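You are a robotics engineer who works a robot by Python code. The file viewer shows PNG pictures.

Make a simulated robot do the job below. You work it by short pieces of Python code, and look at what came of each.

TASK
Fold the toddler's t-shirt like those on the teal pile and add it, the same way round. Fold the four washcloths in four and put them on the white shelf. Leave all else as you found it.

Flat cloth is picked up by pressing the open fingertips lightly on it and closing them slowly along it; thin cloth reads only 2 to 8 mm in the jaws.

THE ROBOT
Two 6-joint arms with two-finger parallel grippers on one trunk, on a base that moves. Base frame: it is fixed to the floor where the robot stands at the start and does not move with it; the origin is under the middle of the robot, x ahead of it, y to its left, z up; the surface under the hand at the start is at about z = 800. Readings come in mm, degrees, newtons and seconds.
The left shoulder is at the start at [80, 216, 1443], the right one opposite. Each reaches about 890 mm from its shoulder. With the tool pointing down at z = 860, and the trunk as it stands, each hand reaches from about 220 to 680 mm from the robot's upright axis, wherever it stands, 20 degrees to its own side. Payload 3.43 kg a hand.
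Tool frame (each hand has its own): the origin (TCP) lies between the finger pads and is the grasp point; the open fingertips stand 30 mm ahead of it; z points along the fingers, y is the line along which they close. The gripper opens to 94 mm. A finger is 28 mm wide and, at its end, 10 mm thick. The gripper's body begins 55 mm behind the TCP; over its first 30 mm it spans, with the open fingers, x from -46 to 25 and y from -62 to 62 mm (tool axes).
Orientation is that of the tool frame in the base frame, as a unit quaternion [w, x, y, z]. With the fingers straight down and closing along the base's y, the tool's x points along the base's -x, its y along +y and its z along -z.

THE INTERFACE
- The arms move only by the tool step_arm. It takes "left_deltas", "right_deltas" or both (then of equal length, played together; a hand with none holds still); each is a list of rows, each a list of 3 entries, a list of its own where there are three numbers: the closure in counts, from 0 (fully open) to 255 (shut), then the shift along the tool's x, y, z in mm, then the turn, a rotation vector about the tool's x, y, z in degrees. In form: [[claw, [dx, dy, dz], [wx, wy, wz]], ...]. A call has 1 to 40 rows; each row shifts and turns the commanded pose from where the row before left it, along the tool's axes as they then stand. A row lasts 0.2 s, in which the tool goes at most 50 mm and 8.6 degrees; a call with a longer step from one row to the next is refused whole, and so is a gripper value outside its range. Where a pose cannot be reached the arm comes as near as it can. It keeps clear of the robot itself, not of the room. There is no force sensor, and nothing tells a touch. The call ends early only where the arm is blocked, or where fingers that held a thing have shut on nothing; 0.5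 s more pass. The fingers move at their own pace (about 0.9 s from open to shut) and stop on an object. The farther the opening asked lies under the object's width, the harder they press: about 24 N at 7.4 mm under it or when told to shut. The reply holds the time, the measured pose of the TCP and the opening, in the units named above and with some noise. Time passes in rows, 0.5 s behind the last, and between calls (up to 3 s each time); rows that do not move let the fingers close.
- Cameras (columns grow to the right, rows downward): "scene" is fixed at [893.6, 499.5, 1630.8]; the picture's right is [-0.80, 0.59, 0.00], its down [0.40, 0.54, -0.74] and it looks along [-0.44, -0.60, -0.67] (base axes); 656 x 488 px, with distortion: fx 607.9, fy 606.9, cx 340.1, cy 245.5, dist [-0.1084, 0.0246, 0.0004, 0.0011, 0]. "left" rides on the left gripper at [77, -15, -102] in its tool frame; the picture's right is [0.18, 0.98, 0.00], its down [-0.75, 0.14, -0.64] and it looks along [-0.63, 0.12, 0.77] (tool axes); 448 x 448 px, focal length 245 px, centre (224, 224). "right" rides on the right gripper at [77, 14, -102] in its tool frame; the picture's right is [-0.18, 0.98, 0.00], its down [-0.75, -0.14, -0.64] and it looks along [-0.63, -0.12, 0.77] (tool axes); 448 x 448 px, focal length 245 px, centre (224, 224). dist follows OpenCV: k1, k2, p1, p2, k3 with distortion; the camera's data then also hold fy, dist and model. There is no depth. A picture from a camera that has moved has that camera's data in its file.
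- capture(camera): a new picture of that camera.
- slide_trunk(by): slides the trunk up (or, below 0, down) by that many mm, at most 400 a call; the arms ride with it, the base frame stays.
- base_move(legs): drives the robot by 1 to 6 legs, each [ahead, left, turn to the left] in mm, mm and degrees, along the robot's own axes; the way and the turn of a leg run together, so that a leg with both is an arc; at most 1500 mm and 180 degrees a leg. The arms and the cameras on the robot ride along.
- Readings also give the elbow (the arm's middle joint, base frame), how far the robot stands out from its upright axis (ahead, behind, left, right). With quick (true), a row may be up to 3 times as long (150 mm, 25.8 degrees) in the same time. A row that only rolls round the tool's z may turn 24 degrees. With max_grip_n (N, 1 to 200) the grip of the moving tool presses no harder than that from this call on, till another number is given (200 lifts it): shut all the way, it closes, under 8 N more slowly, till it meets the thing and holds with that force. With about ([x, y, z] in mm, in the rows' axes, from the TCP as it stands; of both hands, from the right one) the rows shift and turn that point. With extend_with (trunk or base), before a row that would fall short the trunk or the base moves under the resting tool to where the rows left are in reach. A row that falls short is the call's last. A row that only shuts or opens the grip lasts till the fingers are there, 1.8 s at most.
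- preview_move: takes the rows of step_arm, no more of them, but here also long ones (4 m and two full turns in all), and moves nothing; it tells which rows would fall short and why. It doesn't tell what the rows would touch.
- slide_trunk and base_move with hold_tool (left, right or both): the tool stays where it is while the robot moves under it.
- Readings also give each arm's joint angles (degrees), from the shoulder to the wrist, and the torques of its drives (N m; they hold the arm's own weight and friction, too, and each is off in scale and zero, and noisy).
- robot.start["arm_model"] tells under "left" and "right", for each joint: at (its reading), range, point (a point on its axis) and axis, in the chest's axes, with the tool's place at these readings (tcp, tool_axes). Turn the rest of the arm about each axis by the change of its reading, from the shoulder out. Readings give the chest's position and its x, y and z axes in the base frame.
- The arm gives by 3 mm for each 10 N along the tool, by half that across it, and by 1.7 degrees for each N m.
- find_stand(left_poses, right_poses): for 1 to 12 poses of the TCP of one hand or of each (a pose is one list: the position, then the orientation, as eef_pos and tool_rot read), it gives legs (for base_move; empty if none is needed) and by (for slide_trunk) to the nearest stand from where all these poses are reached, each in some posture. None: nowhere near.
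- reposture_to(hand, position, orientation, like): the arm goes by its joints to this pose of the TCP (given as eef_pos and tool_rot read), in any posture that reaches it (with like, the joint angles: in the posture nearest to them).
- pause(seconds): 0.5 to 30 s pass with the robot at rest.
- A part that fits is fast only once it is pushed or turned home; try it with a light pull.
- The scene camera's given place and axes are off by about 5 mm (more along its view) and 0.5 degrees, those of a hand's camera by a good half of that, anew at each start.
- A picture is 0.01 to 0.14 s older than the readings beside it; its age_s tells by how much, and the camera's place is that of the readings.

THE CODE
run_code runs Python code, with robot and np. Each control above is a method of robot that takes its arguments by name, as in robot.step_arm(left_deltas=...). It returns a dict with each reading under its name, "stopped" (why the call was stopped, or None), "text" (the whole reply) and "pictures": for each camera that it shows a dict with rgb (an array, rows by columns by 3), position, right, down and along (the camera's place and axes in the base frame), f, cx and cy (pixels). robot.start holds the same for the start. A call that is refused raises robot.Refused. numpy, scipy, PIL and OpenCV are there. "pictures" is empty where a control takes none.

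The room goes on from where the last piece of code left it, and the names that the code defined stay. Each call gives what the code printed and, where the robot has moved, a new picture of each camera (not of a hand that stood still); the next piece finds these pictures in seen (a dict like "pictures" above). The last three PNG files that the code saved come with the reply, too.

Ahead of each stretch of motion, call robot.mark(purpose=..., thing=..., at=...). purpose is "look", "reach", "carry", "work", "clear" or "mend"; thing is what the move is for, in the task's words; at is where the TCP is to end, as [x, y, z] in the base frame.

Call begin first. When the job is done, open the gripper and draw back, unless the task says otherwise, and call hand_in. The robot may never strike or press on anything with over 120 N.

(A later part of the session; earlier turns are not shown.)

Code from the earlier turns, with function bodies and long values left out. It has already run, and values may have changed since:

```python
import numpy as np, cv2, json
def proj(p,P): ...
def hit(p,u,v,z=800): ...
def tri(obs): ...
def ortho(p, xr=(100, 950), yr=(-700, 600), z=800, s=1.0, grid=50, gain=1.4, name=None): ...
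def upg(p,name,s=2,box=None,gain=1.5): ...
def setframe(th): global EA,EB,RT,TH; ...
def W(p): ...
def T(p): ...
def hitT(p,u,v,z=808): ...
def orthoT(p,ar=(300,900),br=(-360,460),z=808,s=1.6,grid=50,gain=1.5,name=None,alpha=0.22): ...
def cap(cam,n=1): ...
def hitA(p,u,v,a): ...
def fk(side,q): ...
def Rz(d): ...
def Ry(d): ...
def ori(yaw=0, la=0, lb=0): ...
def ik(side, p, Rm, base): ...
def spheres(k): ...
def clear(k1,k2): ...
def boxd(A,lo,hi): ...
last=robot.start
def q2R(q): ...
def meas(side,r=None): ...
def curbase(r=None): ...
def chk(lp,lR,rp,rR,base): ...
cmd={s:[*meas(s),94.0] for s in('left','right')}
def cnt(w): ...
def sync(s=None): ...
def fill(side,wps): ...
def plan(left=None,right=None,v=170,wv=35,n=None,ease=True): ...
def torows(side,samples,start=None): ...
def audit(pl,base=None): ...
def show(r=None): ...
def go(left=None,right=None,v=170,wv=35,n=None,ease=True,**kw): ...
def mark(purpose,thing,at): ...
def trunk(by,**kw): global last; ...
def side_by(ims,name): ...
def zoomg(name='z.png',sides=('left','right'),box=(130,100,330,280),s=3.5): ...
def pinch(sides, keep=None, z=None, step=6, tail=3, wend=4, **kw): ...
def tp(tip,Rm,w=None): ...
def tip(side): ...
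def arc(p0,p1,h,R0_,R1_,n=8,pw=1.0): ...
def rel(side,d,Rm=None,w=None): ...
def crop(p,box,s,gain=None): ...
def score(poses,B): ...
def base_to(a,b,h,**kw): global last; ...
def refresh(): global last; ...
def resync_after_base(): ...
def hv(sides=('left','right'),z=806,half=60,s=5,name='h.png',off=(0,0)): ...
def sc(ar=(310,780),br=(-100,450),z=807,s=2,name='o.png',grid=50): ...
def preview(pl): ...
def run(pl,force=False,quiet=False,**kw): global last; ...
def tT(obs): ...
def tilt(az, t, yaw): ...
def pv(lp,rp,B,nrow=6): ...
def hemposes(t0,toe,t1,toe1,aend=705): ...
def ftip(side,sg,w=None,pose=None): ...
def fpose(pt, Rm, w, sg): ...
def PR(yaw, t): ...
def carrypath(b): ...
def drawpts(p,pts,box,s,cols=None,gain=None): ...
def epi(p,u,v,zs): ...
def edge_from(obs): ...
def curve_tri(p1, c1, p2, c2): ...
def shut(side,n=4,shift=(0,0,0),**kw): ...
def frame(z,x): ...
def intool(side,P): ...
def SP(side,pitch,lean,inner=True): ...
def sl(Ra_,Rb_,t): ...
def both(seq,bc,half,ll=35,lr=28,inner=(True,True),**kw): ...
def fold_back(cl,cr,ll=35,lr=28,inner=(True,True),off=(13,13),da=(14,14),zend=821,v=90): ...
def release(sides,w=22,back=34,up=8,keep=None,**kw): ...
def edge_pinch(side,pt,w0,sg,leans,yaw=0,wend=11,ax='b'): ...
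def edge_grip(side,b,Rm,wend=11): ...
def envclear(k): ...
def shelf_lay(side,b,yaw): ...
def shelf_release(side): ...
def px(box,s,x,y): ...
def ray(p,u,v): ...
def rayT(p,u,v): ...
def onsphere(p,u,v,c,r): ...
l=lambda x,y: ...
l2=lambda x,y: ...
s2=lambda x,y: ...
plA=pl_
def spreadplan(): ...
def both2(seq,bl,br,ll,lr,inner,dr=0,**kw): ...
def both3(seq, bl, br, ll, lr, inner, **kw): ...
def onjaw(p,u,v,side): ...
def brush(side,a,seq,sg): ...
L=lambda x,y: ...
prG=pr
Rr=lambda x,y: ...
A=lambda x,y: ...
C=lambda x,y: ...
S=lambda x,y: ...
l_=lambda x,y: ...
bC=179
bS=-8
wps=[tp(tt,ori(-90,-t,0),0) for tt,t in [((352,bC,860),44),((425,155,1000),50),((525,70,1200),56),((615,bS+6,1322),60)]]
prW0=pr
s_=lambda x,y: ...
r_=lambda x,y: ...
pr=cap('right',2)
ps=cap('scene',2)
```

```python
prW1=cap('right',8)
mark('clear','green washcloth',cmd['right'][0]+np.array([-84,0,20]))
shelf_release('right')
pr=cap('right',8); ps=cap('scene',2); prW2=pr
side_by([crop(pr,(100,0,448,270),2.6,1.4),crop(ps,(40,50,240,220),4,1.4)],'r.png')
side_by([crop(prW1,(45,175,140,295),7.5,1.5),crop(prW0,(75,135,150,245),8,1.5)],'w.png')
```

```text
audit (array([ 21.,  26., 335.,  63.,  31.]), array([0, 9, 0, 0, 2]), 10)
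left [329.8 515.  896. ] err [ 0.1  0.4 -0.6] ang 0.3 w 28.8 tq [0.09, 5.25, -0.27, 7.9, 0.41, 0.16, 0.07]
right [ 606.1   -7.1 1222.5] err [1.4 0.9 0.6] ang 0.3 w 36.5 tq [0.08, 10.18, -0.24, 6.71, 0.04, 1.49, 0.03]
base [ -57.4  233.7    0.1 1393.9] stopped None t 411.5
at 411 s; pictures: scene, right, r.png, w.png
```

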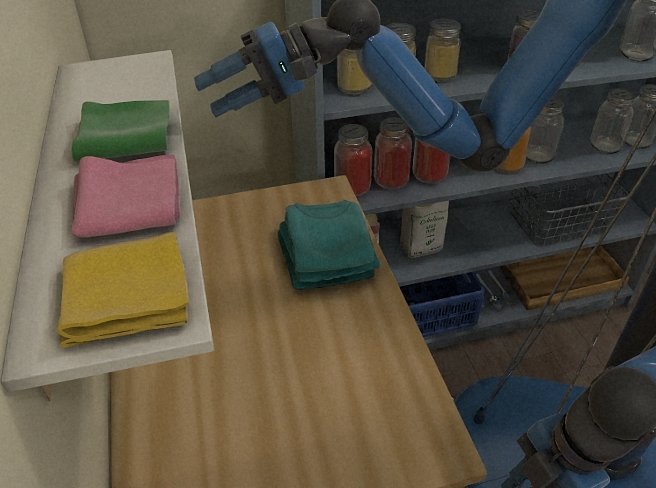

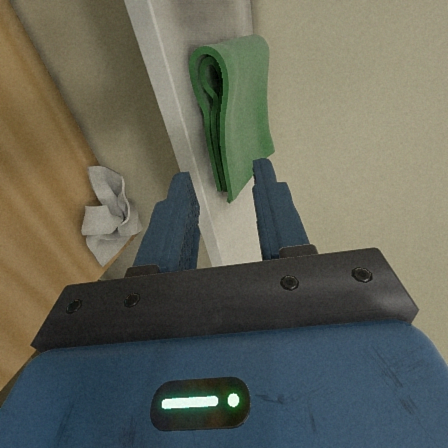

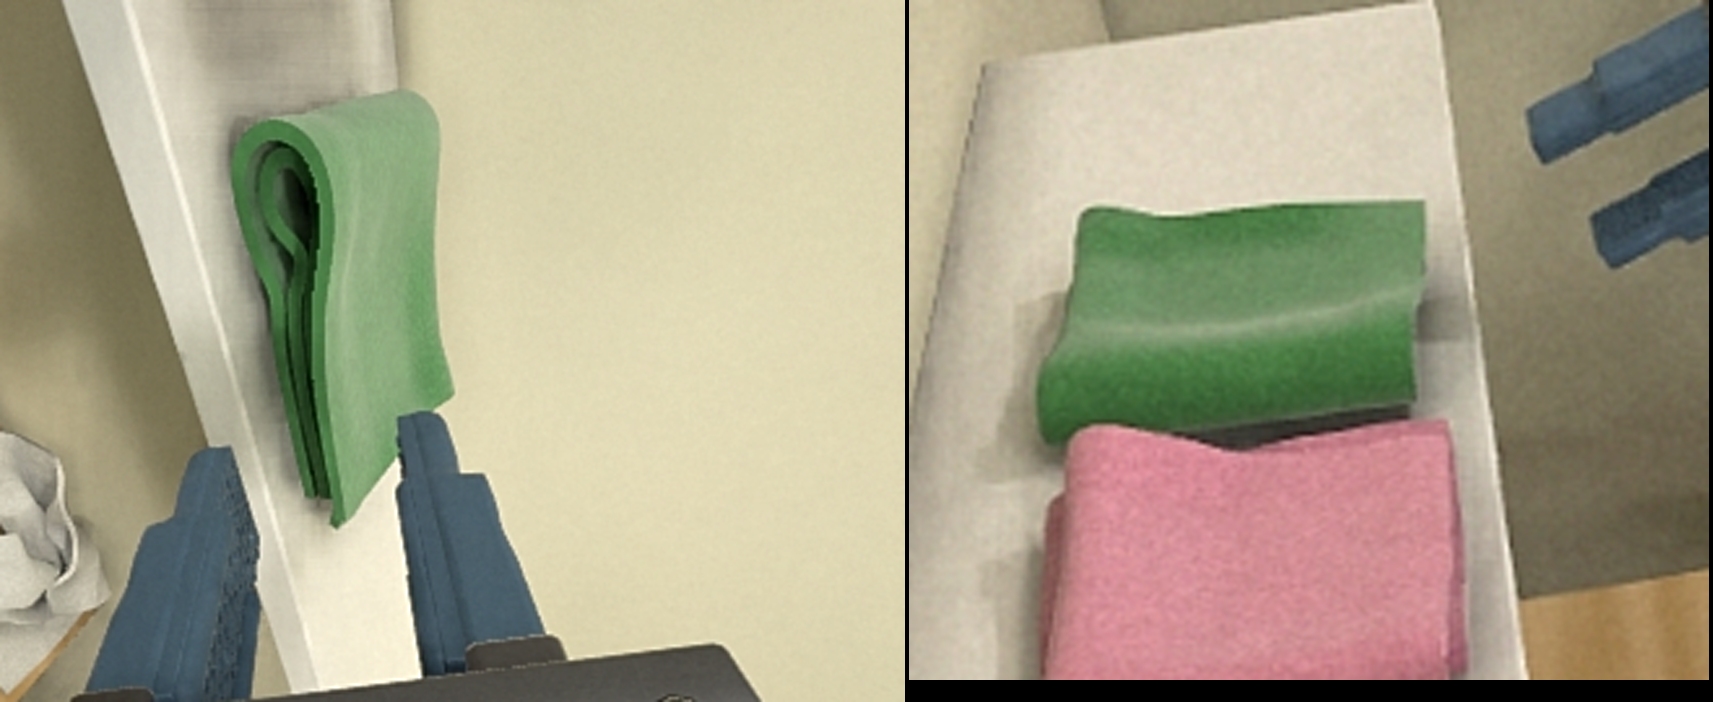

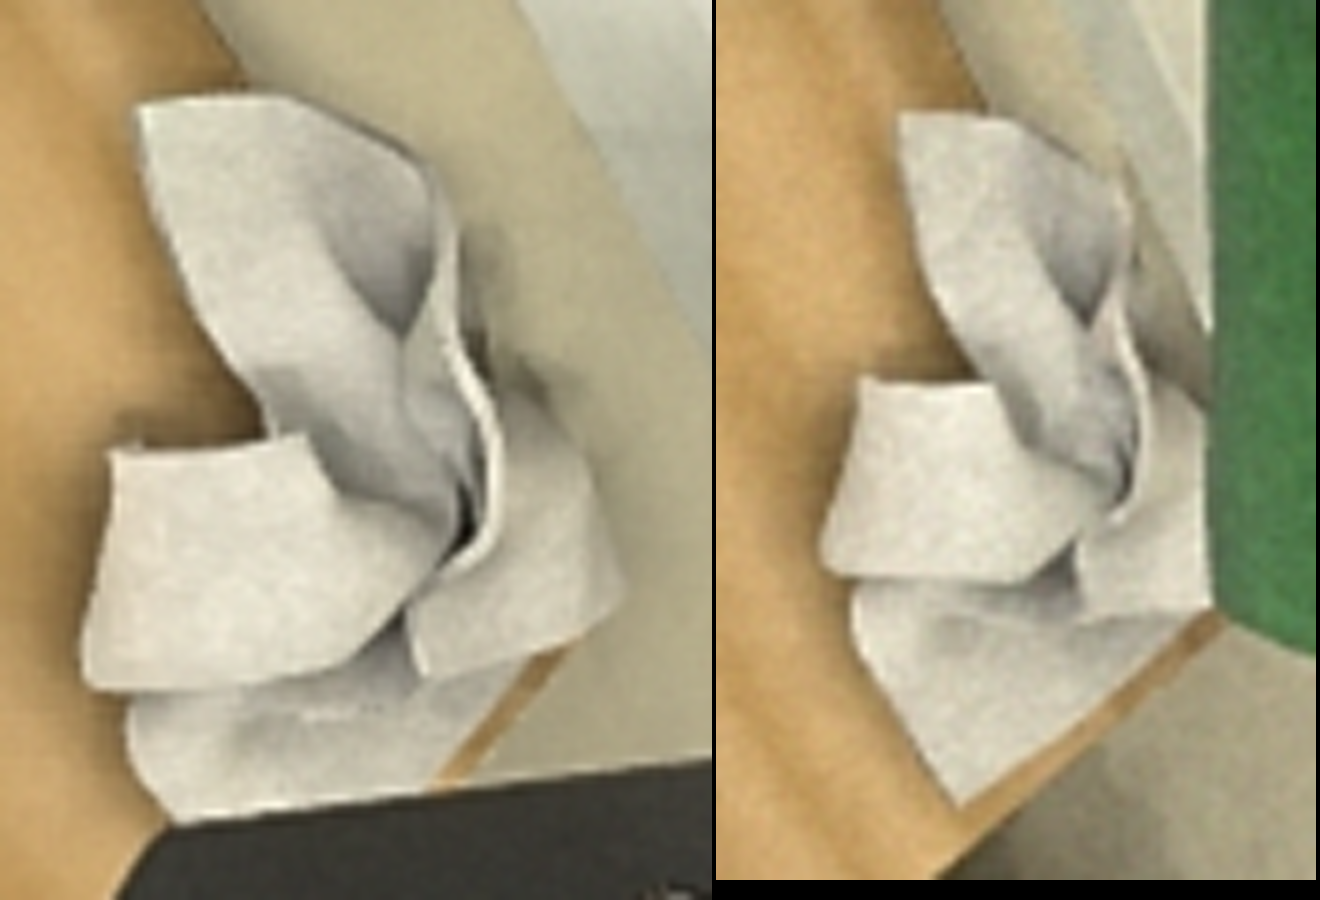

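```python
ONSHELF=False
side_by([crop(prW2,(70,155,150,275),7.5,1.6),crop(prG,(160,140,270,260),7.5,1.2)],'w.png')
side_by([crop(plA,(30,100,135,195),8,1.6)],'w2.png')
for p in (prW0,prW1,prW2,prG,plA): print(np.round(T(p['position'])))
```

```text
[ 511.   76. 1401.]
[ 596.   70. 1252.]
[ 517.   69. 1274.]
[505.  25. 966.]
[ 595.  301. 1122.]
at 411 s; pictures: w.png, w2.png
```

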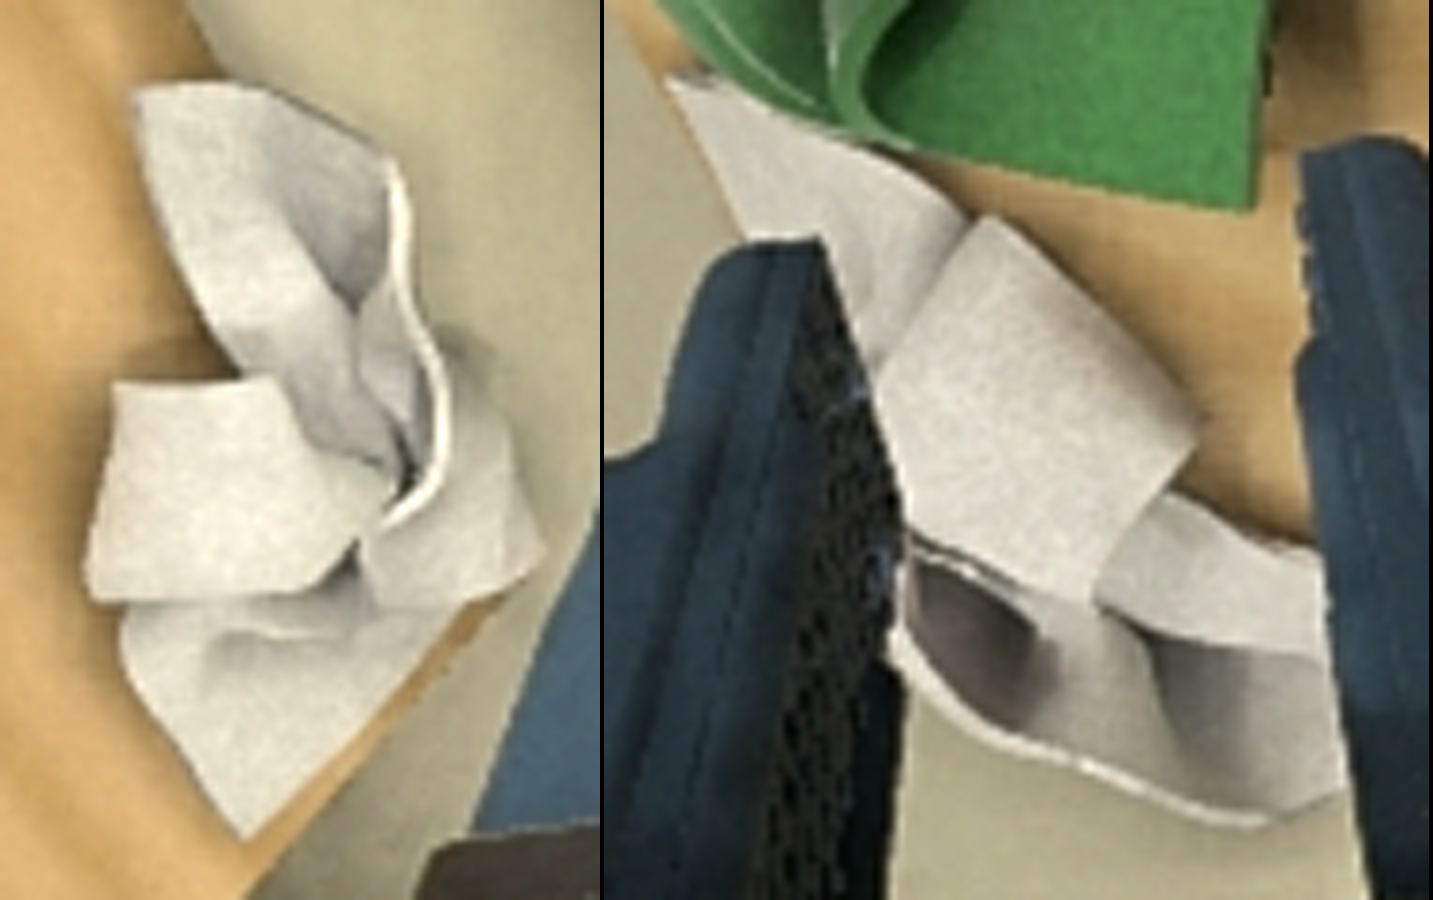

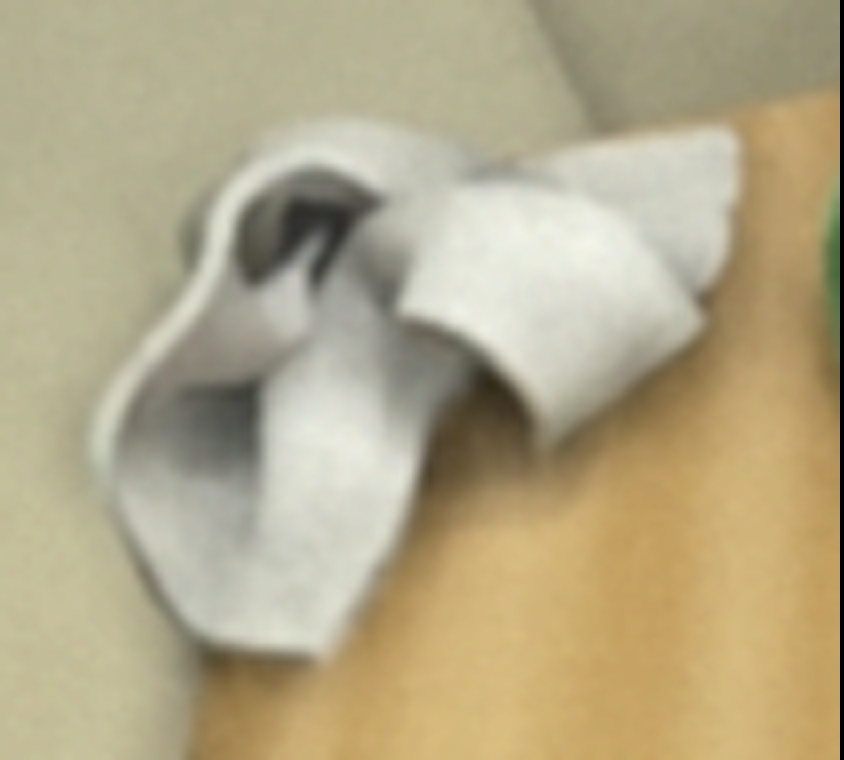

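```python
W2_=lambda x,y:(prW2,70+x/7.5,155+y/7.5); G_=lambda x,y:(prG,160+(x-604)/7.5,140+y/7.5); A_=lambda x,y:(plA,30+x/8,100+y/8); W1_=lambda x,y:(prW1,45+x/7.5,175+y/7.5)
for nm,o in [('Wa raised',[W2_(272,378),W1_(303,435),G_(1090,598),A_(398,315)]),('Wb',[W2_(115,385),W1_(112,452),G_(1198,435),A_(545,445)]),('Wc',[W2_(92,592),W1_(88,685),G_(990,217),A_(705,318)]),('right',[W2_(246,838),G_(668,82),A_(735,133)]),('left',[W2_(137,95),W1_(138,105),A_(325,658)]),('left2',[W2_(260,88),W1_(285,97),A_(200,640)])]:
    print(nm,*tT(o))
```

```text
Wa raised [ 801.4 -179.8  842.4] [[-0.4, 0.3], [-1.7, 0.4], [-0.2, -0.6], [-2.5, -0.7]]
Wb [ 781.9 -170.7  806.1] [[-0.7, 0.3], [-0.7, -0.5], [0.8, -1.5], [-2.0, -1.6]]
Wc [ 742.8 -215.3  802.5] [[-1.0, 0.8], [-1.1, 0.3], [0.6, -0.7], [-2.4, -0.9]]
right [ 734.  -309.6  803.3] [[-1.7, 0.3], [0.5, -1.4], [-2.2, -1.6]]
left [ 839.1 -112.6  798. ] [[-1.2, 0.3], [-1.3, 1.4], [-3.2, -0.1]]
left2 [ 873.9 -131.2  798.4] [[-1.7, 1.0], [-1.2, 0.6], [-4.1, -0.4]]
at 411 s; pictures: none, as the robot has not moved
```

```python
Rw=frame((0.40,-0.68,-0.61),(-0.85,-0.1,-0.45)); print(np.round(Rw,2).T)
RLw=ori(-20,-42,16)
for ra,tz in ((40,1315),(40,1290),(55,1315)):
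    B6=(ra,234,0,tz)
    d=np.array([ra+57,0,tz-1394.])
    lp=tp(np.array((425,375,1055.))+d,RLw)[0]
    for t in [(735,-95,905),(795,-192,832)]:
        print(ra,tz,t,chk(lp,RLw,tp(t,Rw)[0],Rw,B6)[::2])
```

```text
[[-0.88 -0.1  -0.46]
 [ 0.25  0.72 -0.64]
 [ 0.4  -0.68 -0.61]]
40 1315 (735, -95, 905) (array([  6.,  36., 249.,  87.,  68.]), array([ -5.,  28.,   0.,  74., -47., -79.,  10.]))
40 1315 (795, -192, 832) (array([  6.,   4., 296.,  87.,  43.]), array([  5.,  45.,   0.,  32., -53., -54.,  24.]))
40 1290 (735, -95, 905) (array([  6.,  33., 248.,  70.,  68.]), array([ -5.,  29.,   0.,  78., -46., -82.,   7.]))
40 1290 (795, -192, 832) (array([  6.,  10., 295.,  70.,  43.]), array([  5.,  42.,   0.,  41., -49., -59.,  18.]))
55 1315 (735, -95, 905) (array([  6.,  35., 248.,  83.,  68.]), array([ -5.,  26.,   0.,  79., -47., -80.,   9.]))
55 1315 (795, -192, 832) (array([  6.,  11., 297.,  83.,  43.]), array([  5.,  40.,   0.,  42., -50., -57.,  20.]))
at 411 s; pictures: none, as the robot has not moved
```

```python
Rr0=cmd['right'][1]; Rl0=cmd['left'][1]
rw=[tp((605,-25,1150),sl(Rr0,Rw,0.3),36),tp((605,-65,1065),sl(Rr0,Rw,0.72),36),tp((633,-95,999),Rw,36)]
lw=[tp((350,470,950),sl(Rl0,RLw,0.3),30),tp((390,415,1015),sl(Rl0,RLw,0.72),32),tp((435,375,1045),RLw,34)]
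pl=plan(left=lw,right=rw,v=180,wv=42)
mark('reach','white washcloth',tp((795,-192,832),Rw)[0])
run(pl)
trunk(-94)
base_to(45,234,0); resync_after_base()
pr=cap('right',6); prW3=pr
side_by([crop(pr,(100,30,340,270),4.3,1.1)],'r.png')
```

```text
audit (array([  6.,  21., 246.,  60.,  50.]), array([11,  8, 16,  3,  0]), 17)
left [ 416.   383.1 1065.2] err [ 0.8  0.6 -1. ] ang 0.1 w 34.9 tq [0.08, 6.81, 0.2, 7.85, 0.43, 0.46, 0.02]
right [ 622.9  -73.4 1017.3] err [ 2.   1.2 -0.1] ang 0.3 w 36.5 tq [-0.06, 11.7, -0.05, 8.65, -0.57, 0.55, 0.03]
base [ -57.1  233.7    0.1 1393.8] stopped None t 415.5
left [415.9 383.4 972.3] err [0.7 0.8 0.2] ang 0.1 w 34.9 tq [-0.7, 7.48, 0.02, 7.05, 0.36, 0.59, -0.06]
right [623.4 -73.4 924.3] err [2.4 1.1 1. ] ang 0.3 w 36.5 tq [-0.31, 11.7, -0.23, 8.05, -0.65, 0.72, 0.04]
base [ -57.3  233.6    0.1 1299.7] stopped None t 417.2
left [519.4 383.2 971. ] err [-0.2  0.3 -1.1] ang 0.2 w 34.9 tq [0.39, 7.93, 0.0, 6.95, 0.37, 0.43, -0.03]
right [727.  -72.9 922.7] err [ 1.6  1.3 -0.6] ang 0.4 w 36.5 tq [0.15, 12.06, -0.22, 7.99, -0.62, 0.53, 0.02]
base [  47.1  233.9    0.2 1299.7] stopped None t 419.3
at 419 s; pictures: scene, right, left, r.png
```

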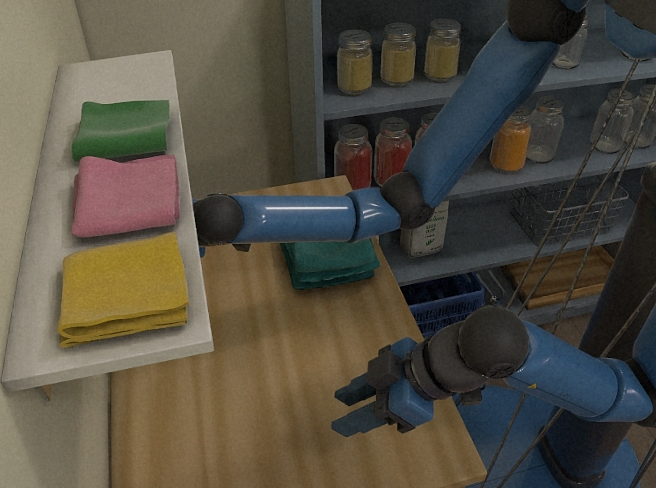

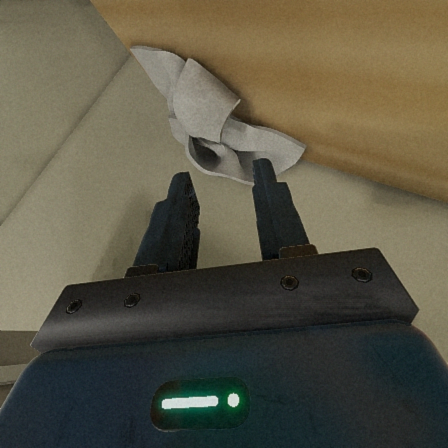

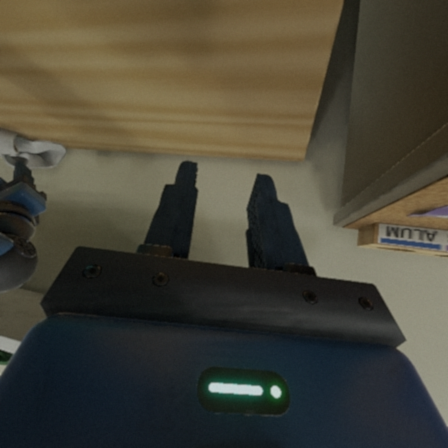

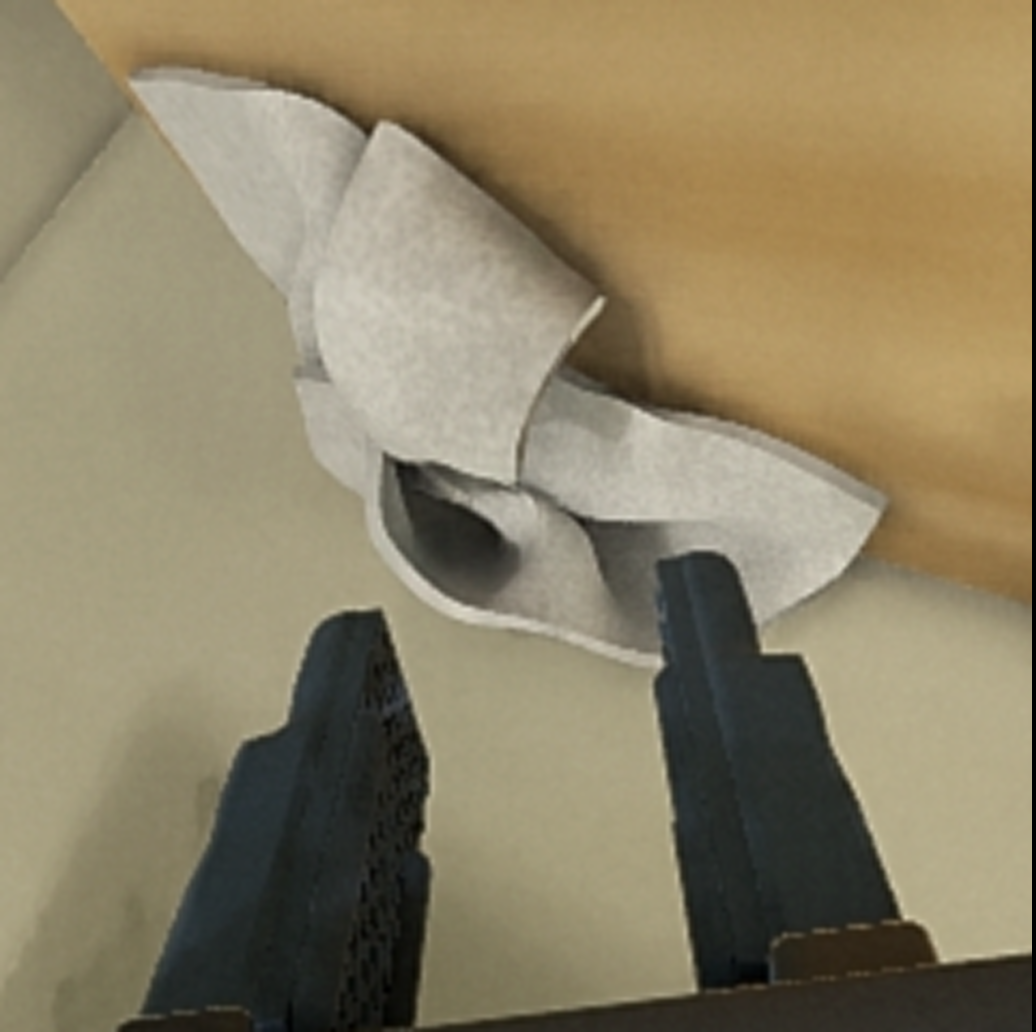

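```python
c_=lambda x,y:(100+x/4.3,30+y/4.3); C_=lambda x,y:(prW3,)+c_(x,y); w1=lambda x,y:(45+x/7.5,175+y/7.5); a_=lambda x,y:(30+x/8,100+y/8)
print('Wa',*tT([C_(517,484),W1_(303,435),W2_(272,378)]))
print('Wb',*tT([C_(600,298),W1_(112,452),W2_(115,385)]))
print('Wc',*tT([C_(383,122),W1_(88,685),W2_(92,592)]))
print('arch')
for P,e in curve_tri(prW3,[c_(520,440),c_(535,400),c_(565,350)],prW1,[w1(303,437),w1(250,446),w1(190,453),w1(112,455)]): print(np.round(P,1),round(e,1))
print('other edge')
for P,e in curve_tri(prW3,[c_(480,477),c_(430,462),c_(390,455)],prW1,[w1(303,437),w1(322,465),w1(340,492),w1(400,508),w1(445,520)]): print(np.round(P,1),round(e,1))
print('under hem')
for P,e in curve_tri(prW3,[c_(570,370),c_(640,405),c_(740,425),c_(885,502)],prW1,[w1(270,435),w1(258,400),w1(210,340),w1(165,240),w1(138,105)]): print(np.round(P,1),round(e,1))
print('ridge',*tT([C_(530,492),W1_(400,400)]), *tT([C_(580,520),W1_(402,337),W2_(357,310)]))
side_by([crop(prW3,(185,90,265,170),12,1.1)],'r.png')
```

```text
Wa [ 801.7 -178.4  845.9] [[-0.5, -0.5], [-0.6, -0.1], [0.6, -0.2]]
Wb [ 782.8 -171.2  806.5] [[-0.7, -0.3], [0.0, -0.6], [-0.1, 0.2]]
Wc [ 743.5 -214.1  805.6] [[0.2, 0.5], [-0.1, -0.1], [-0.1, 0.3]]
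arch
[ 787.5 -170.3  843.3] 0.0
[ 779.2 -165.   838.1] 0.0
[ 800.6 -188.5  808.5] 0.0
other edge
[ 800.8 -188.2  848. ] 0.0
[ 824.1 -232.3  836.3] 0.1
[ 817.2 -231.7  843.4] 3.7
under hem
[ 817.7 -200.1  801.6] 0.2
[ 818.  -173.3  806.6] 0.1
[ 825.2 -148.6  800.6] 0.1
[ 841.  -110.8  800.9] 0.1
ridge [ 836.7 -202.9  829.5] [[1.4, 0.8], [-0.0, 1.0]] [ 849.  -191.1  826.9] [[1.9, 1.3], [0.1, 0.9], [-0.1, 0.5]]
at 419 s; pictures: r.png
```

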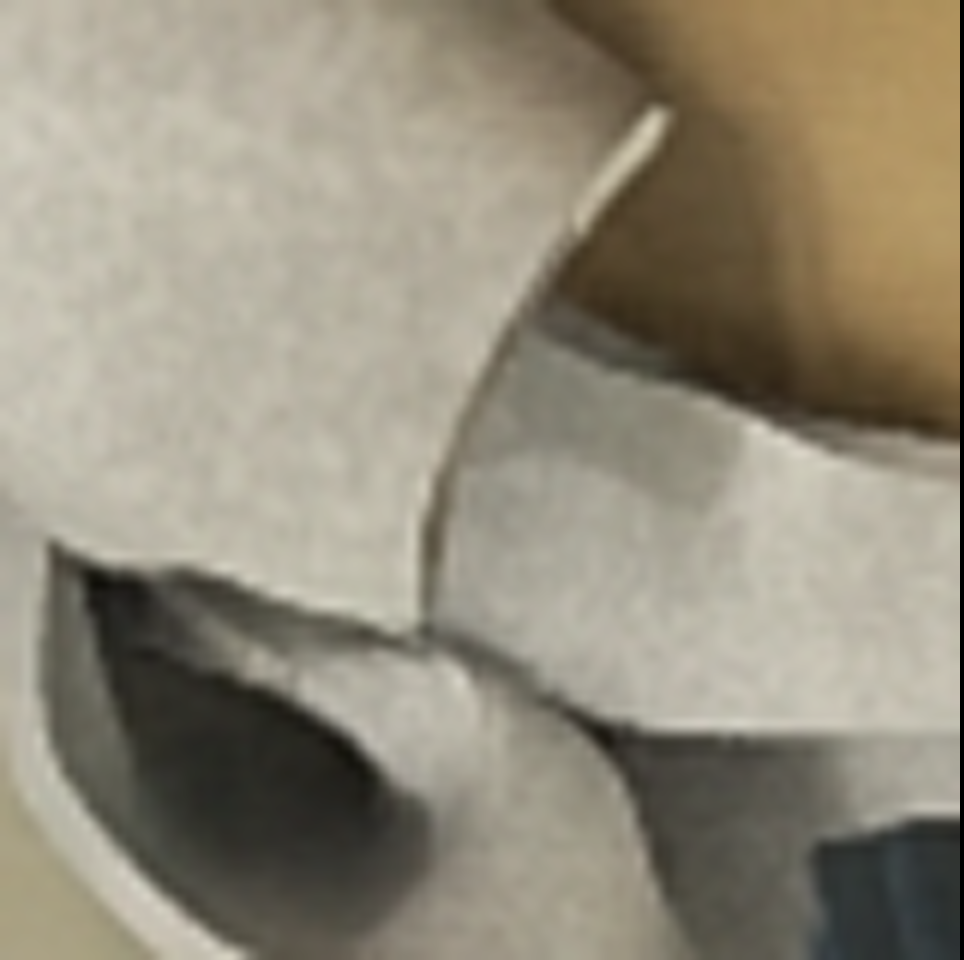

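```python
arch_a=[a_(398,315),a_(440,325),a_(480,350),a_(515,385),a_(535,420),a_(545,447)]
for P,e in curve_tri(prW3,[c_(519,450),c_(527,415),c_(548,375),c_(575,335)],plA,arch_a): print(np.round(P,1),round(e,1))
print()
for P,e in curve_tri(prW1,[w1(270,442),w1(230,449),w1(190,453),w1(150,455)],plA,arch_a): print(np.round(P,1),round(e,1))
print()
for P,e in curve_tri(prW3,[c_(480,477),c_(440,465)],prW2,[(70+x/7.5,155+y/7.5) for x,y in [(272,378),(290,410),(305,443),(350,462),(395,480)]]): print(np.round(P,1),round(e,1))
B=curbase()
for z in [(0.25,-0.8,-0.55),(0.33,-0.78,-0.53),(0.4,-0.74,-0.54)]:
    Rm=frame(z,(-0.9,-0.1,-0.35)); print(z,chk(cmd['left'][0],cmd['left'][1],tp((794,-193,834),Rm)[0],Rm,B)[::2])
```

```text
[ 796.5 -178.   840.6] 0.0
[ 784.9 -170.4  838.4] 0.0
[ 778.3 -165.2  832. ] 0.1
[ 775.  -161.9  823.6] 0.1

[ 797.1 -177.5  841.3] 0.1
[ 788.9 -172.2  840.7] 0.0
[ 782.6 -168.1  837.3] 0.0
[ 778.1 -165.6  830.7] 0.0

[ 797.3 -184.5  849.8] 0.0
[ 794.9 -195.5  851.4] 0.1
(0.25, -0.8, -0.55) (array([  9.,  -6., 293.,  65.,  32.]), array([  2.,  55.,   0.,  13., -63., -62.,  33.]))
(0.33, -0.78, -0.53) (array([  9.,   1., 289.,  65.,  31.]), array([  3.,  49.,   0.,  23., -63., -59.,  29.]))
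(0.4, -0.74, -0.54) (array([  9.,   8., 293.,  65.,  34.]), array([  4.,  41.,   0.,  39., -57., -58.,  20.]))
at 419 s; pictures: none, as the robot has not moved
```

```python
print(robot.start['arm_model']['right']['slides'])
print([l for l in last['text'].split('\n') if 'stands out' in l or 'trunk' in l.lower()][:5])
for ra,tz in ((75,1230),(75,1190),(75,1150),(47,1150)):
    B6=(ra,234,0,tz); d=np.array([ra-47,0,tz-1300.])
    for z in [(0,-0.8,-0.6),(0.08,-0.8,-0.6),(0.16,-0.78,-0.6)]:
        Rm=frame(z,(-0.95,0,-0.25)); print(ra,tz,z,chk(cmd['left'][0]+d,cmd['left'][1],tp((793,-194,836),Rm)[0],Rm,B6)[::2])
```

```text
[False, False, False, False, False, False, False]
['trunk travel left (down, up): [-631.0, 209.0]', 'stands out: [710.0, 370.0, 350.0, 350.0]']
75 1230 (0, -0.8, -0.6) (array([  9.,  -2., 305.,  38.,  25.]), array([  2.,  63.,   0.,  13., -54., -79.,  23.]))
75 1230 (0.08, -0.8, -0.6) (array([  9.,   7., 289.,  38.,  34.]), array([  2.,  51.,   0.,  36., -53., -82.,  13.]))
75 1230 (0.16, -0.78, -0.6) (array([  9.,  15., 288.,  38.,  39.]), array([  3.,  45.,   0.,  48., -52., -80.,   8.]))
75 1190 (0, -0.8, -0.6) (array([  9.,   5., 294.,  26.,  25.]), array([  2.,  56.,   0.,  33., -53., -88.,  11.]))
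75 1190 (0.08, -0.8, -0.6) (array([  9.,  14., 288.,  26.,  34.]), array([  2.,  50.,   0.,  46., -53., -87.,   6.]))
75 1190 (0.16, -0.78, -0.6) (array([  9.,  23., 288.,  26.,  39.]), array([  3.,  45.,   0.,  55., -51., -85.,   2.]))
75 1150 (0, -0.8, -0.6) (array([  9.,  11., 293.,  26.,  25.]), array([  2.,  55.,   0.,  42., -53., -93.,   5.]))
75 1150 (0.08, -0.8, -0.6) (array([  9.,  20., 288.,  26.,  34.]), array([  2.,  50.,   0.,  52., -53., -91.,   1.]))
75 1150 (0.16, -0.78, -0.6) (array([  9.,  26., 288.,  26.,  18.]), array([  3.,  46.,   0.,  60., -51., -89.,  -3.]))
47 1150 (0, -0.8, -0.6) (array([  9.,  -3., 323.,  26.,  25.]), array([  2.,  70.,   0.,  13., -54., -84.,  17.]))
47 1150 (0.08, -0.8, -0.6) (array([  9.,   6., 298.,  26.,  34.]), array([  2.,  59.,   0.,  35., -53., -86.,   7.]))
47 1150 (0.16, -0.78, -0.6) (array([  9.,  15., 291.,  26.,  39.]), array([  3.,  52.,   0.,  48., -51., -85.,   2.]))
at 419 s; pictures: none, as the robot has not moved
```

```python
Rg=frame((0.04,-0.8,-0.6),(-0.96,0,-0.25)); print(np.round(Rg,2).T)
mark('reach','white washcloth',fpose((793,-193,832),Rg,36,1)[0])
base_to(75,234,0); resync_after_base()
print(curbase())
pre=fpose((793,-143,830+97),Rg,36,1)
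go(right=[pre],v=110)
trunk(-97)
pr=cap('right',4); prW4=pr
pts=[np.array(p,float) for p in [(801.7,-178.4,845.9),(788.9,-172.2,840.7),(778.1,-165.6,830.7),(782.8,-171.2,806.5),(794.9,-195.5,851.4)]]
side_by([drawpts(pr,pts,(130,60,320,260),5,gain=1.1)],'r.png')
for p in pts: print(intool('right',p))
```

```text
[[-0.98  0.09 -0.19]
 [ 0.2   0.59 -0.78]
 [ 0.04 -0.8  -0.6 ]]
left [546.6 383.4 971.2] err [ 1.3  0.1 -0.4] ang 0.1 w 34.9 tq [-0.63, 7.98, -0.22, 7.65, 0.36, 0.36, 0.06]
right [754.2 -72.8 923. ] err [ 1.2 -0.1 -0.6] ang 0.1 w 36.5 tq [0.08, 11.96, -0.23, 8.18, -0.62, 0.49, 0.02]
base [  74.1  234.     0.2 1299.7] stopped None t 420.8
(np.float64(74.13652751755653), np.float64(233.98242516829887), np.float64(0.1518678734011323), np.float64(1299.7))
audit (array([  9.,  10., 249.,  63.,  30.]), array([0, 4, 0, 0, 4]), 5)
left [545.8 383.3 971.4] err [-0.  -0.1 -0.2] ang 0.1 w 34.9 tq [0.19, 7.45, -0.55, 7.41, 0.32, 0.45, 0.04]
right [ 788.1 -130.4  958.5] err [-0.  -0.7 -0.5] ang 0.3 w 36.5 tq [-0.43, 15.24, -0.09, 7.82, -0.77, 0.13, 0.02]
base [  73.1  233.9    0.2 1299.7] stopped None t 422.2
left [546.  383.6 875.4] err [0.2 0.2 0.3] ang 0.1 w 34.9 tq [-0.39, 7.2, -0.3, 7.04, 0.35, 0.57, -0.03]
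right [ 788.1 -129.9  862.8] err [-0.  -0.2  0.3] ang 0.3 w 36.5 tq [0.15, 15.21, 0.0, 7.39, -0.71, 0.16, 0.03]
base [  72.8  234.     0.2 1203.2] stopped None t 423.9
[-14.6 -13.3  19.4]
[-0.5 -8.1 17.1]
[12.5  1.4 17.4]
[11.9 17.9 36.5]
[-10.5 -29.1  29.5]
at 424 s; pictures: scene, right, left, r.png
```

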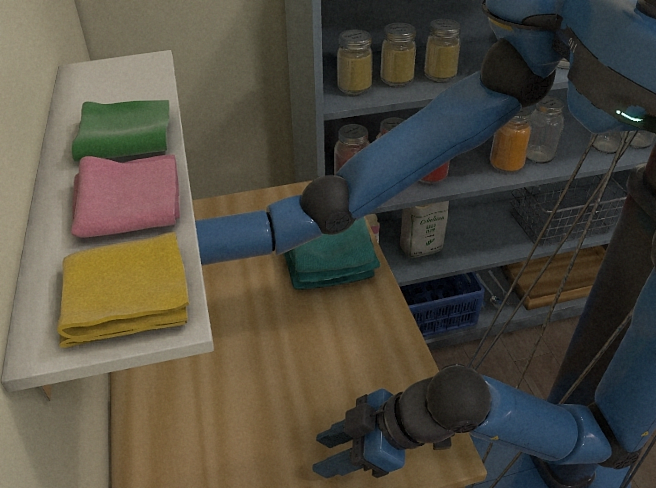

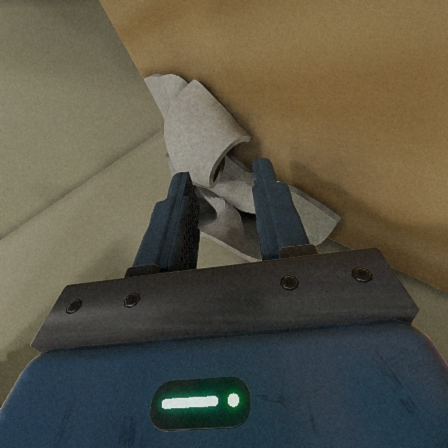

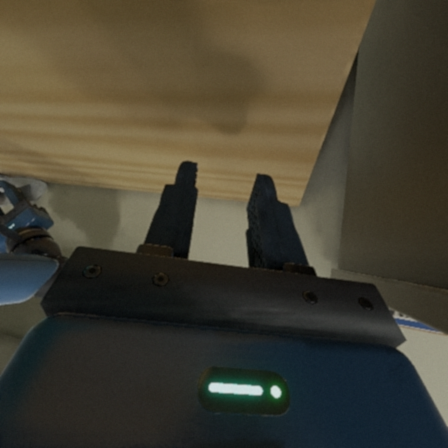

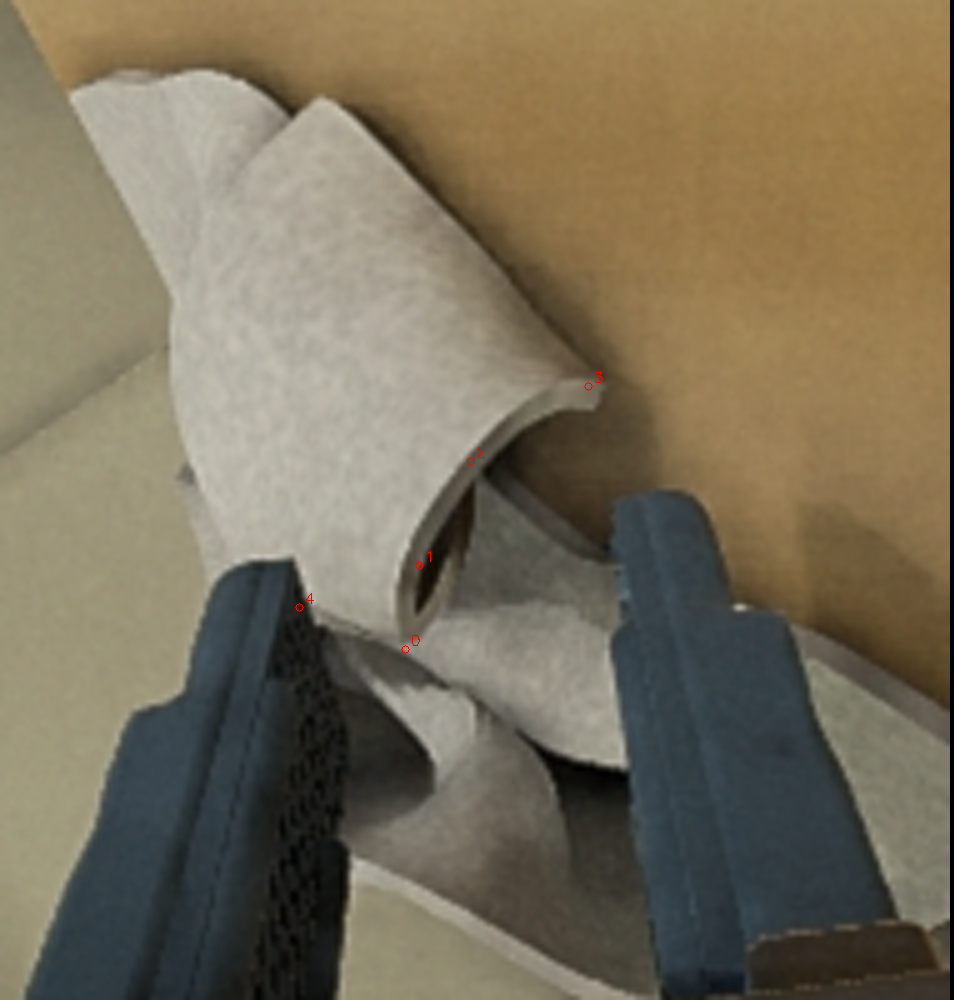

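```python
pr=cap('right',12); prW4=pr
side_by([crop(pr,(195,120,265,200),13,1.3)],'r.png')
pl_=cap('left',10)
side_by([crop(pl_,(0,165,70,245),11,2.0)],'l.png')
```

```text
at 424 s; pictures: r.png, l.png
```

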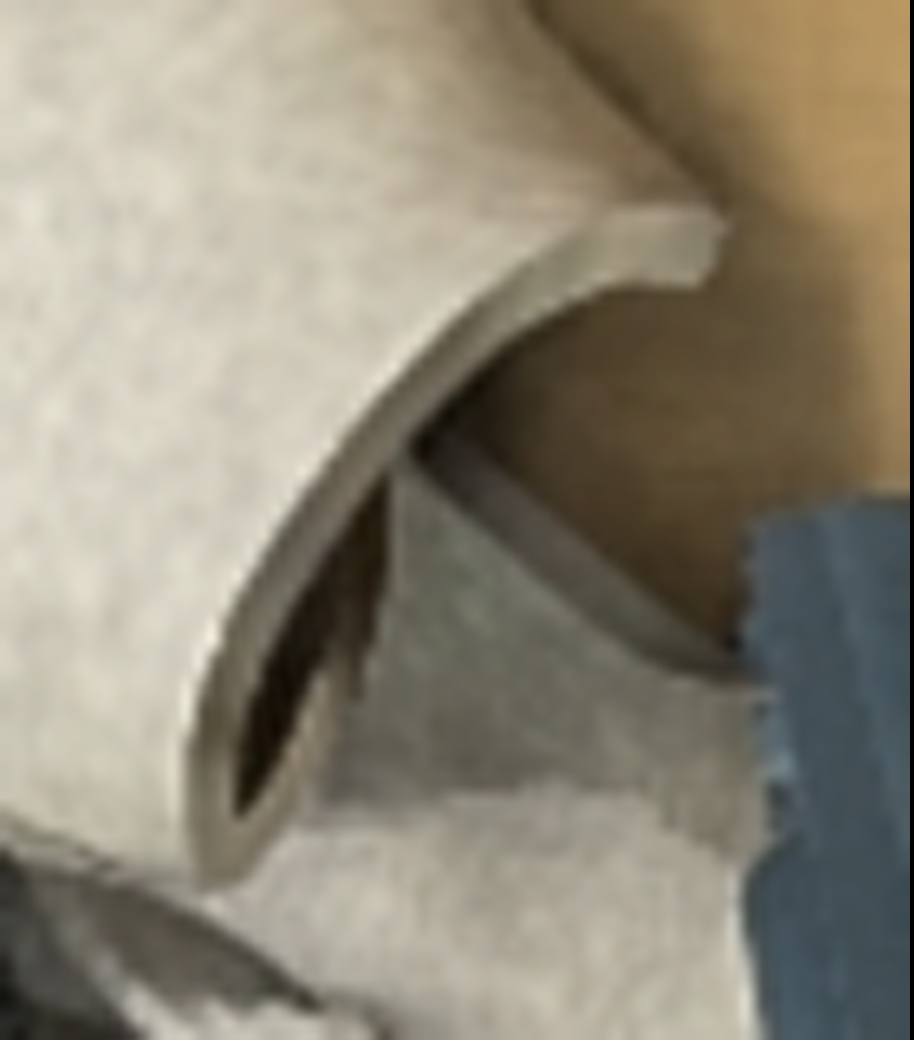

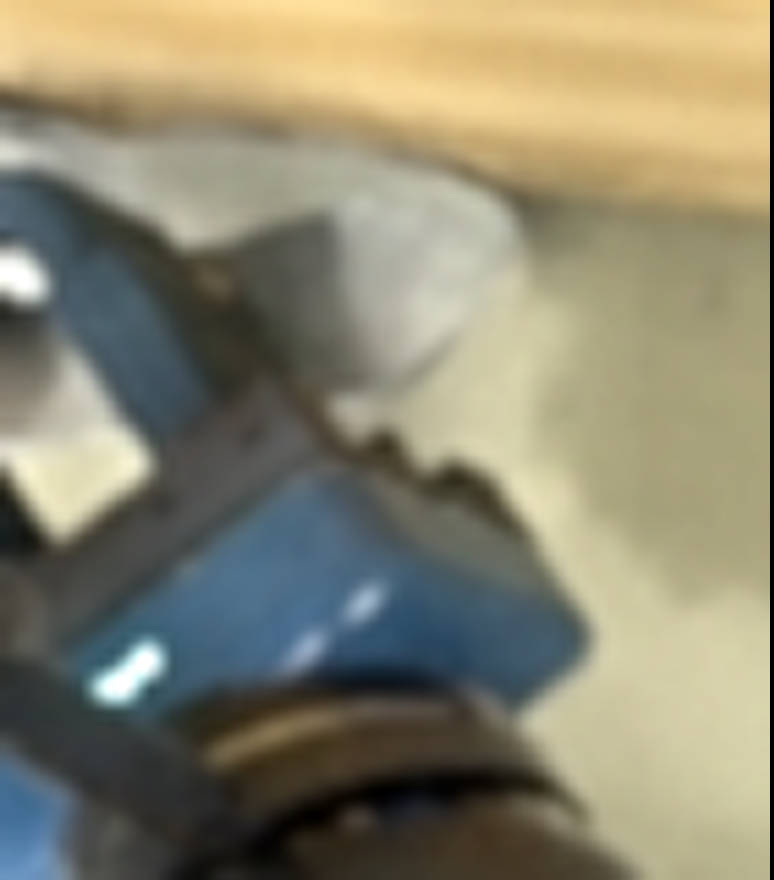

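```python
Rg2=frame((0.03,-0.81,-0.585),(-0.40,0.53,-0.75)); print(np.round(Rg2,2).T)
X,Y,Z=Rg2.T
Hc=np.array([776,-163,827.])
pre=fpose(Hc-12*Z+8*Y,Rg2,38,1); fin=fpose(Hc+15*Z+8*Y,Rg2,38,1)
for p in (pre,fin): print(chk(cmd['left'][0],cmd['left'][1],p[0],p[1],curbase())[::2])
for q in [(97,14,-102),(97,34,-102),(90,34,-85),(25,62,-55),(14,29,30)]: print(np.round(fin[0]+Rg2@np.array(q)))
mark('reach','white washcloth',fin[0])
go(right=[pre],v=80,wv=38)
pr=cap('right',4); prW5=pr
side_by([drawpts(pr,pts,(130,60,320,260),5,gain=1.2)],'r.png')
for p in pts: print(intool('right',p))
```

```text
[[-0.4   0.53 -0.75]
 [ 0.92  0.26 -0.31]
 [ 0.03 -0.81 -0.59]]
(array([  9.,  18., 266.,  29.,  37.]), array([ -1.,  46.,   0.,  50., -54., -93.,  62.]))
(array([  9.,  15., 278.,  29.,  37.]), array([  1.,  46.,   0.,  47., -54., -90.,  64.]))
[737. -16. 822.]
[755. -11. 816.]
[758. -29. 811.]
[811. -80. 834.]
[ 787. -163.  802.]
audit (array([  9.,  10., 266.,  29.,  32.]), array([0, 0, 8, 0, 3]), 9)
left [546.1 383.6 874.8] err [ 0.3  0.2 -0.3] ang 0.1 w 34.9 tq [0.26, 7.2, -0.55, 7.6, 0.3, 0.55, 0.01]
right [ 764.6 -131.6  854.9] err [-0.   0.2 -0.1] ang 0.1 w 36.5 tq [0.03, 14.72, -0.16, 7.62, -0.71, 0.17, -0.05]
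base [  73.   234.     0.2 1203.2] stopped None t 426.2
[-32.6  24.8  14.2]
[-20.3  16.2  11.8]
[-5.  11.1 12. ]
[ 8.3 21.4 30.8]
[-43.   12.5  24.6]
at 426 s; pictures: scene, right, r.png
```

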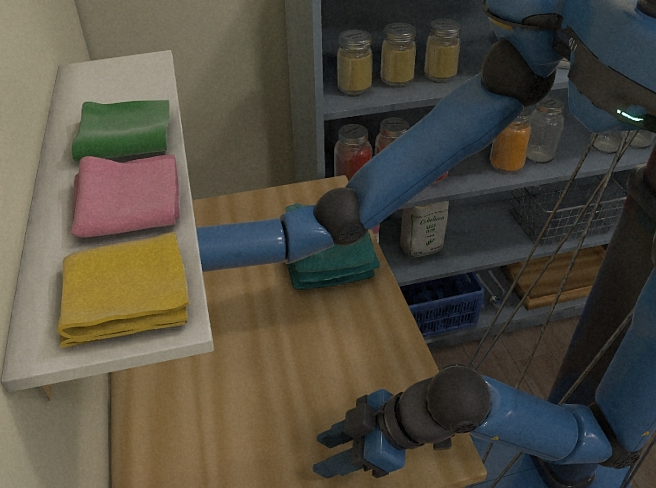

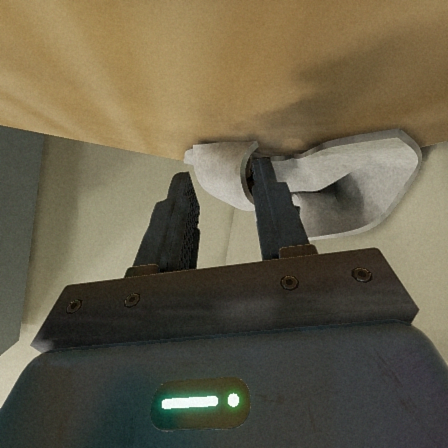

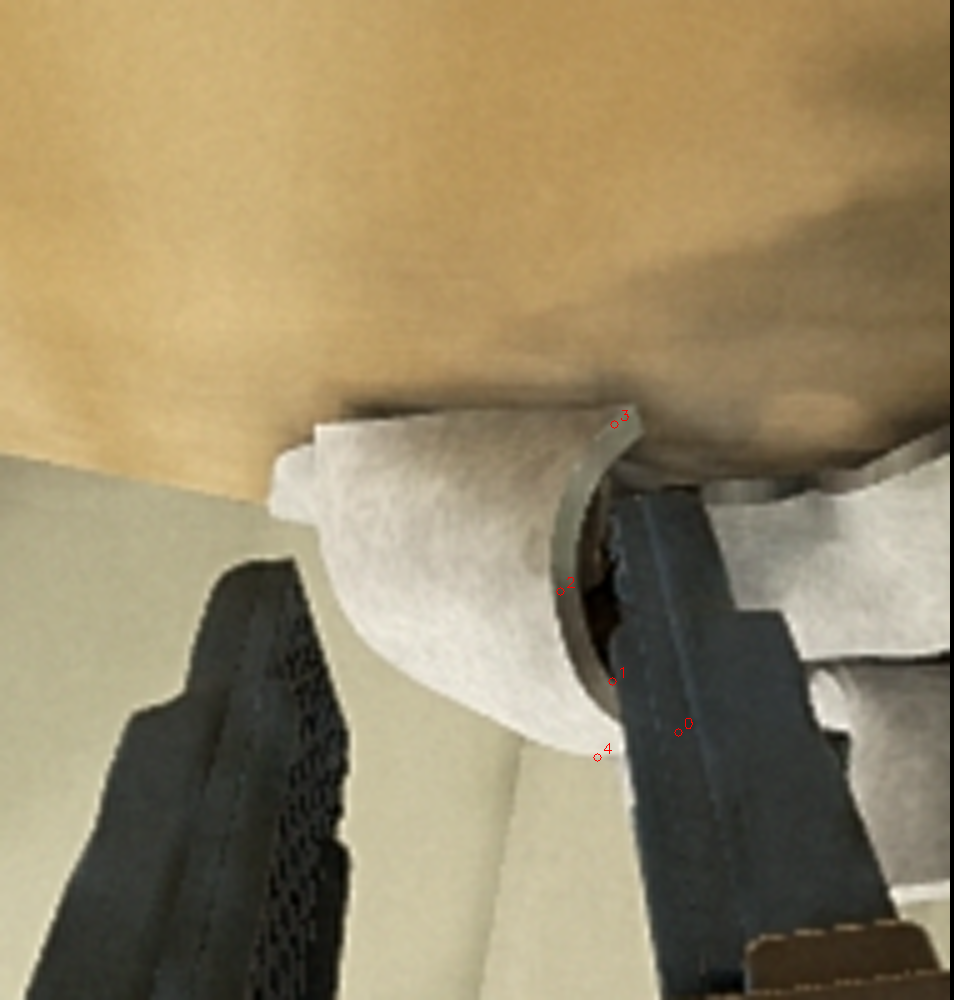

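```python
t0=tip('right')
go(right=[tp(t0+26*Z+1*Y,Rg2,38)],v=45)
pr=cap('right',2); im1=crop(pr,(150,100,300,250),4.5,1.2)
side_by([im1],'r.png')
```

```text
audit (array([  9.,  14., 268.,  29.,  36.]), array([0, 3, 0, 0, 3]), 4)
left [546.2 383.5 874.8] err [ 0.4  0.2 -0.3] ang 0.1 w 34.9 tq [-0.37, 7.36, -0.39, 7.6, 0.27, 0.53, 0.03]
right [ 766.1 -152.7  839.3] err [-0.2 -0.1 -0.1] ang 0.2 w 36.5 tq [0.02, 14.5, -0.19, 8.22, -0.67, 0.16, -0.03]
base [  73.1  234.     0.2 1203.2] stopped None t 427.3
at 427 s; pictures: scene, right, r.png
```

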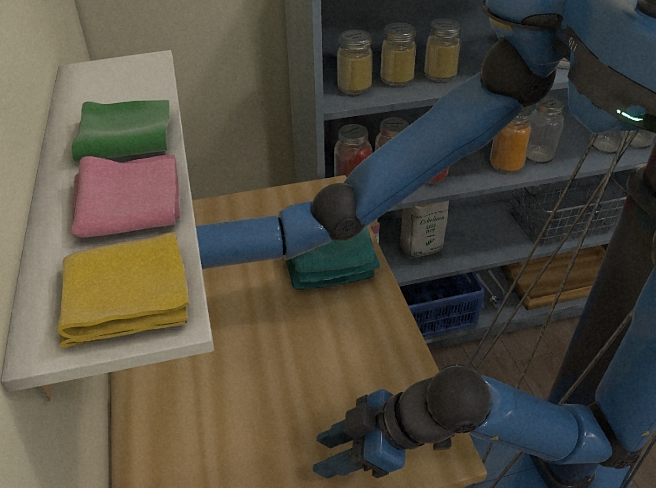

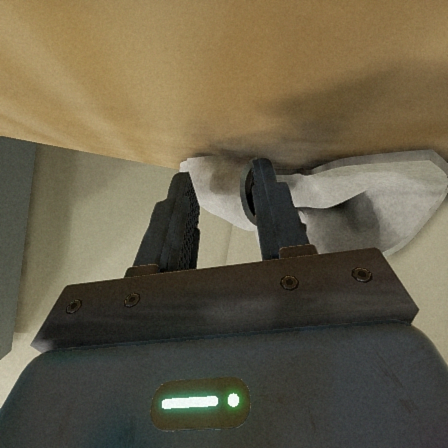

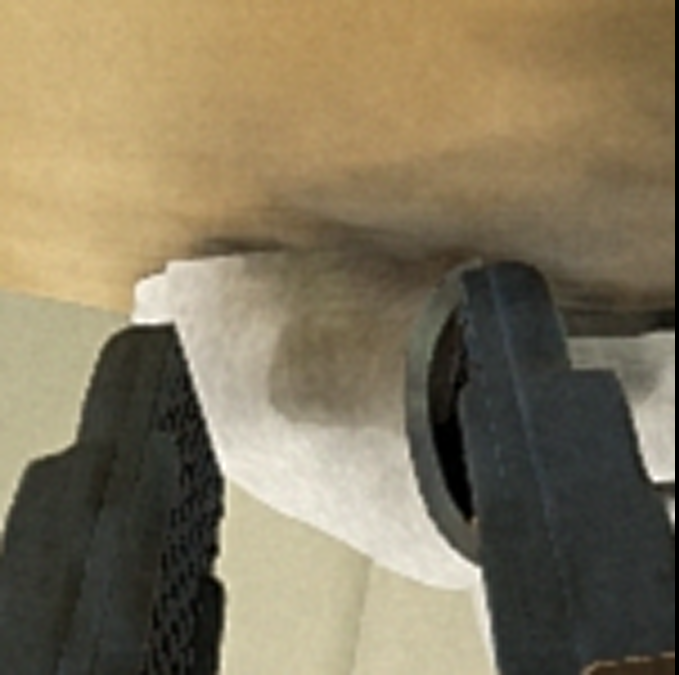

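```python
shut('right',n=5,shift=-7*Y+4*Z)
pr=cap('right',2)
side_by([crop(pr,(150,100,300,250),5.5,1.2)],'r.png')
```

```text
audit (array([  9.,  15., 277.,  29.,  37.]), array([0, 0, 0, 0, 0]), 6)
left [546.1 383.6 874.8] err [ 0.3  0.2 -0.3] ang 0.1 w 34.9 tq [-0.28, 7.57, -0.49, 7.77, 0.4, 0.51, -0.04]
right [ 760.1 -157.2  838.7] err [ 0.   0.4 -0.6] ang 0.2 w 3.1 tq [0.15, 14.64, -0.13, 7.52, -0.71, 0.12, 0.06]
base [  73.   234.     0.2 1203.2] stopped None t 428.6
at 429 s; pictures: scene, right, r.png
```

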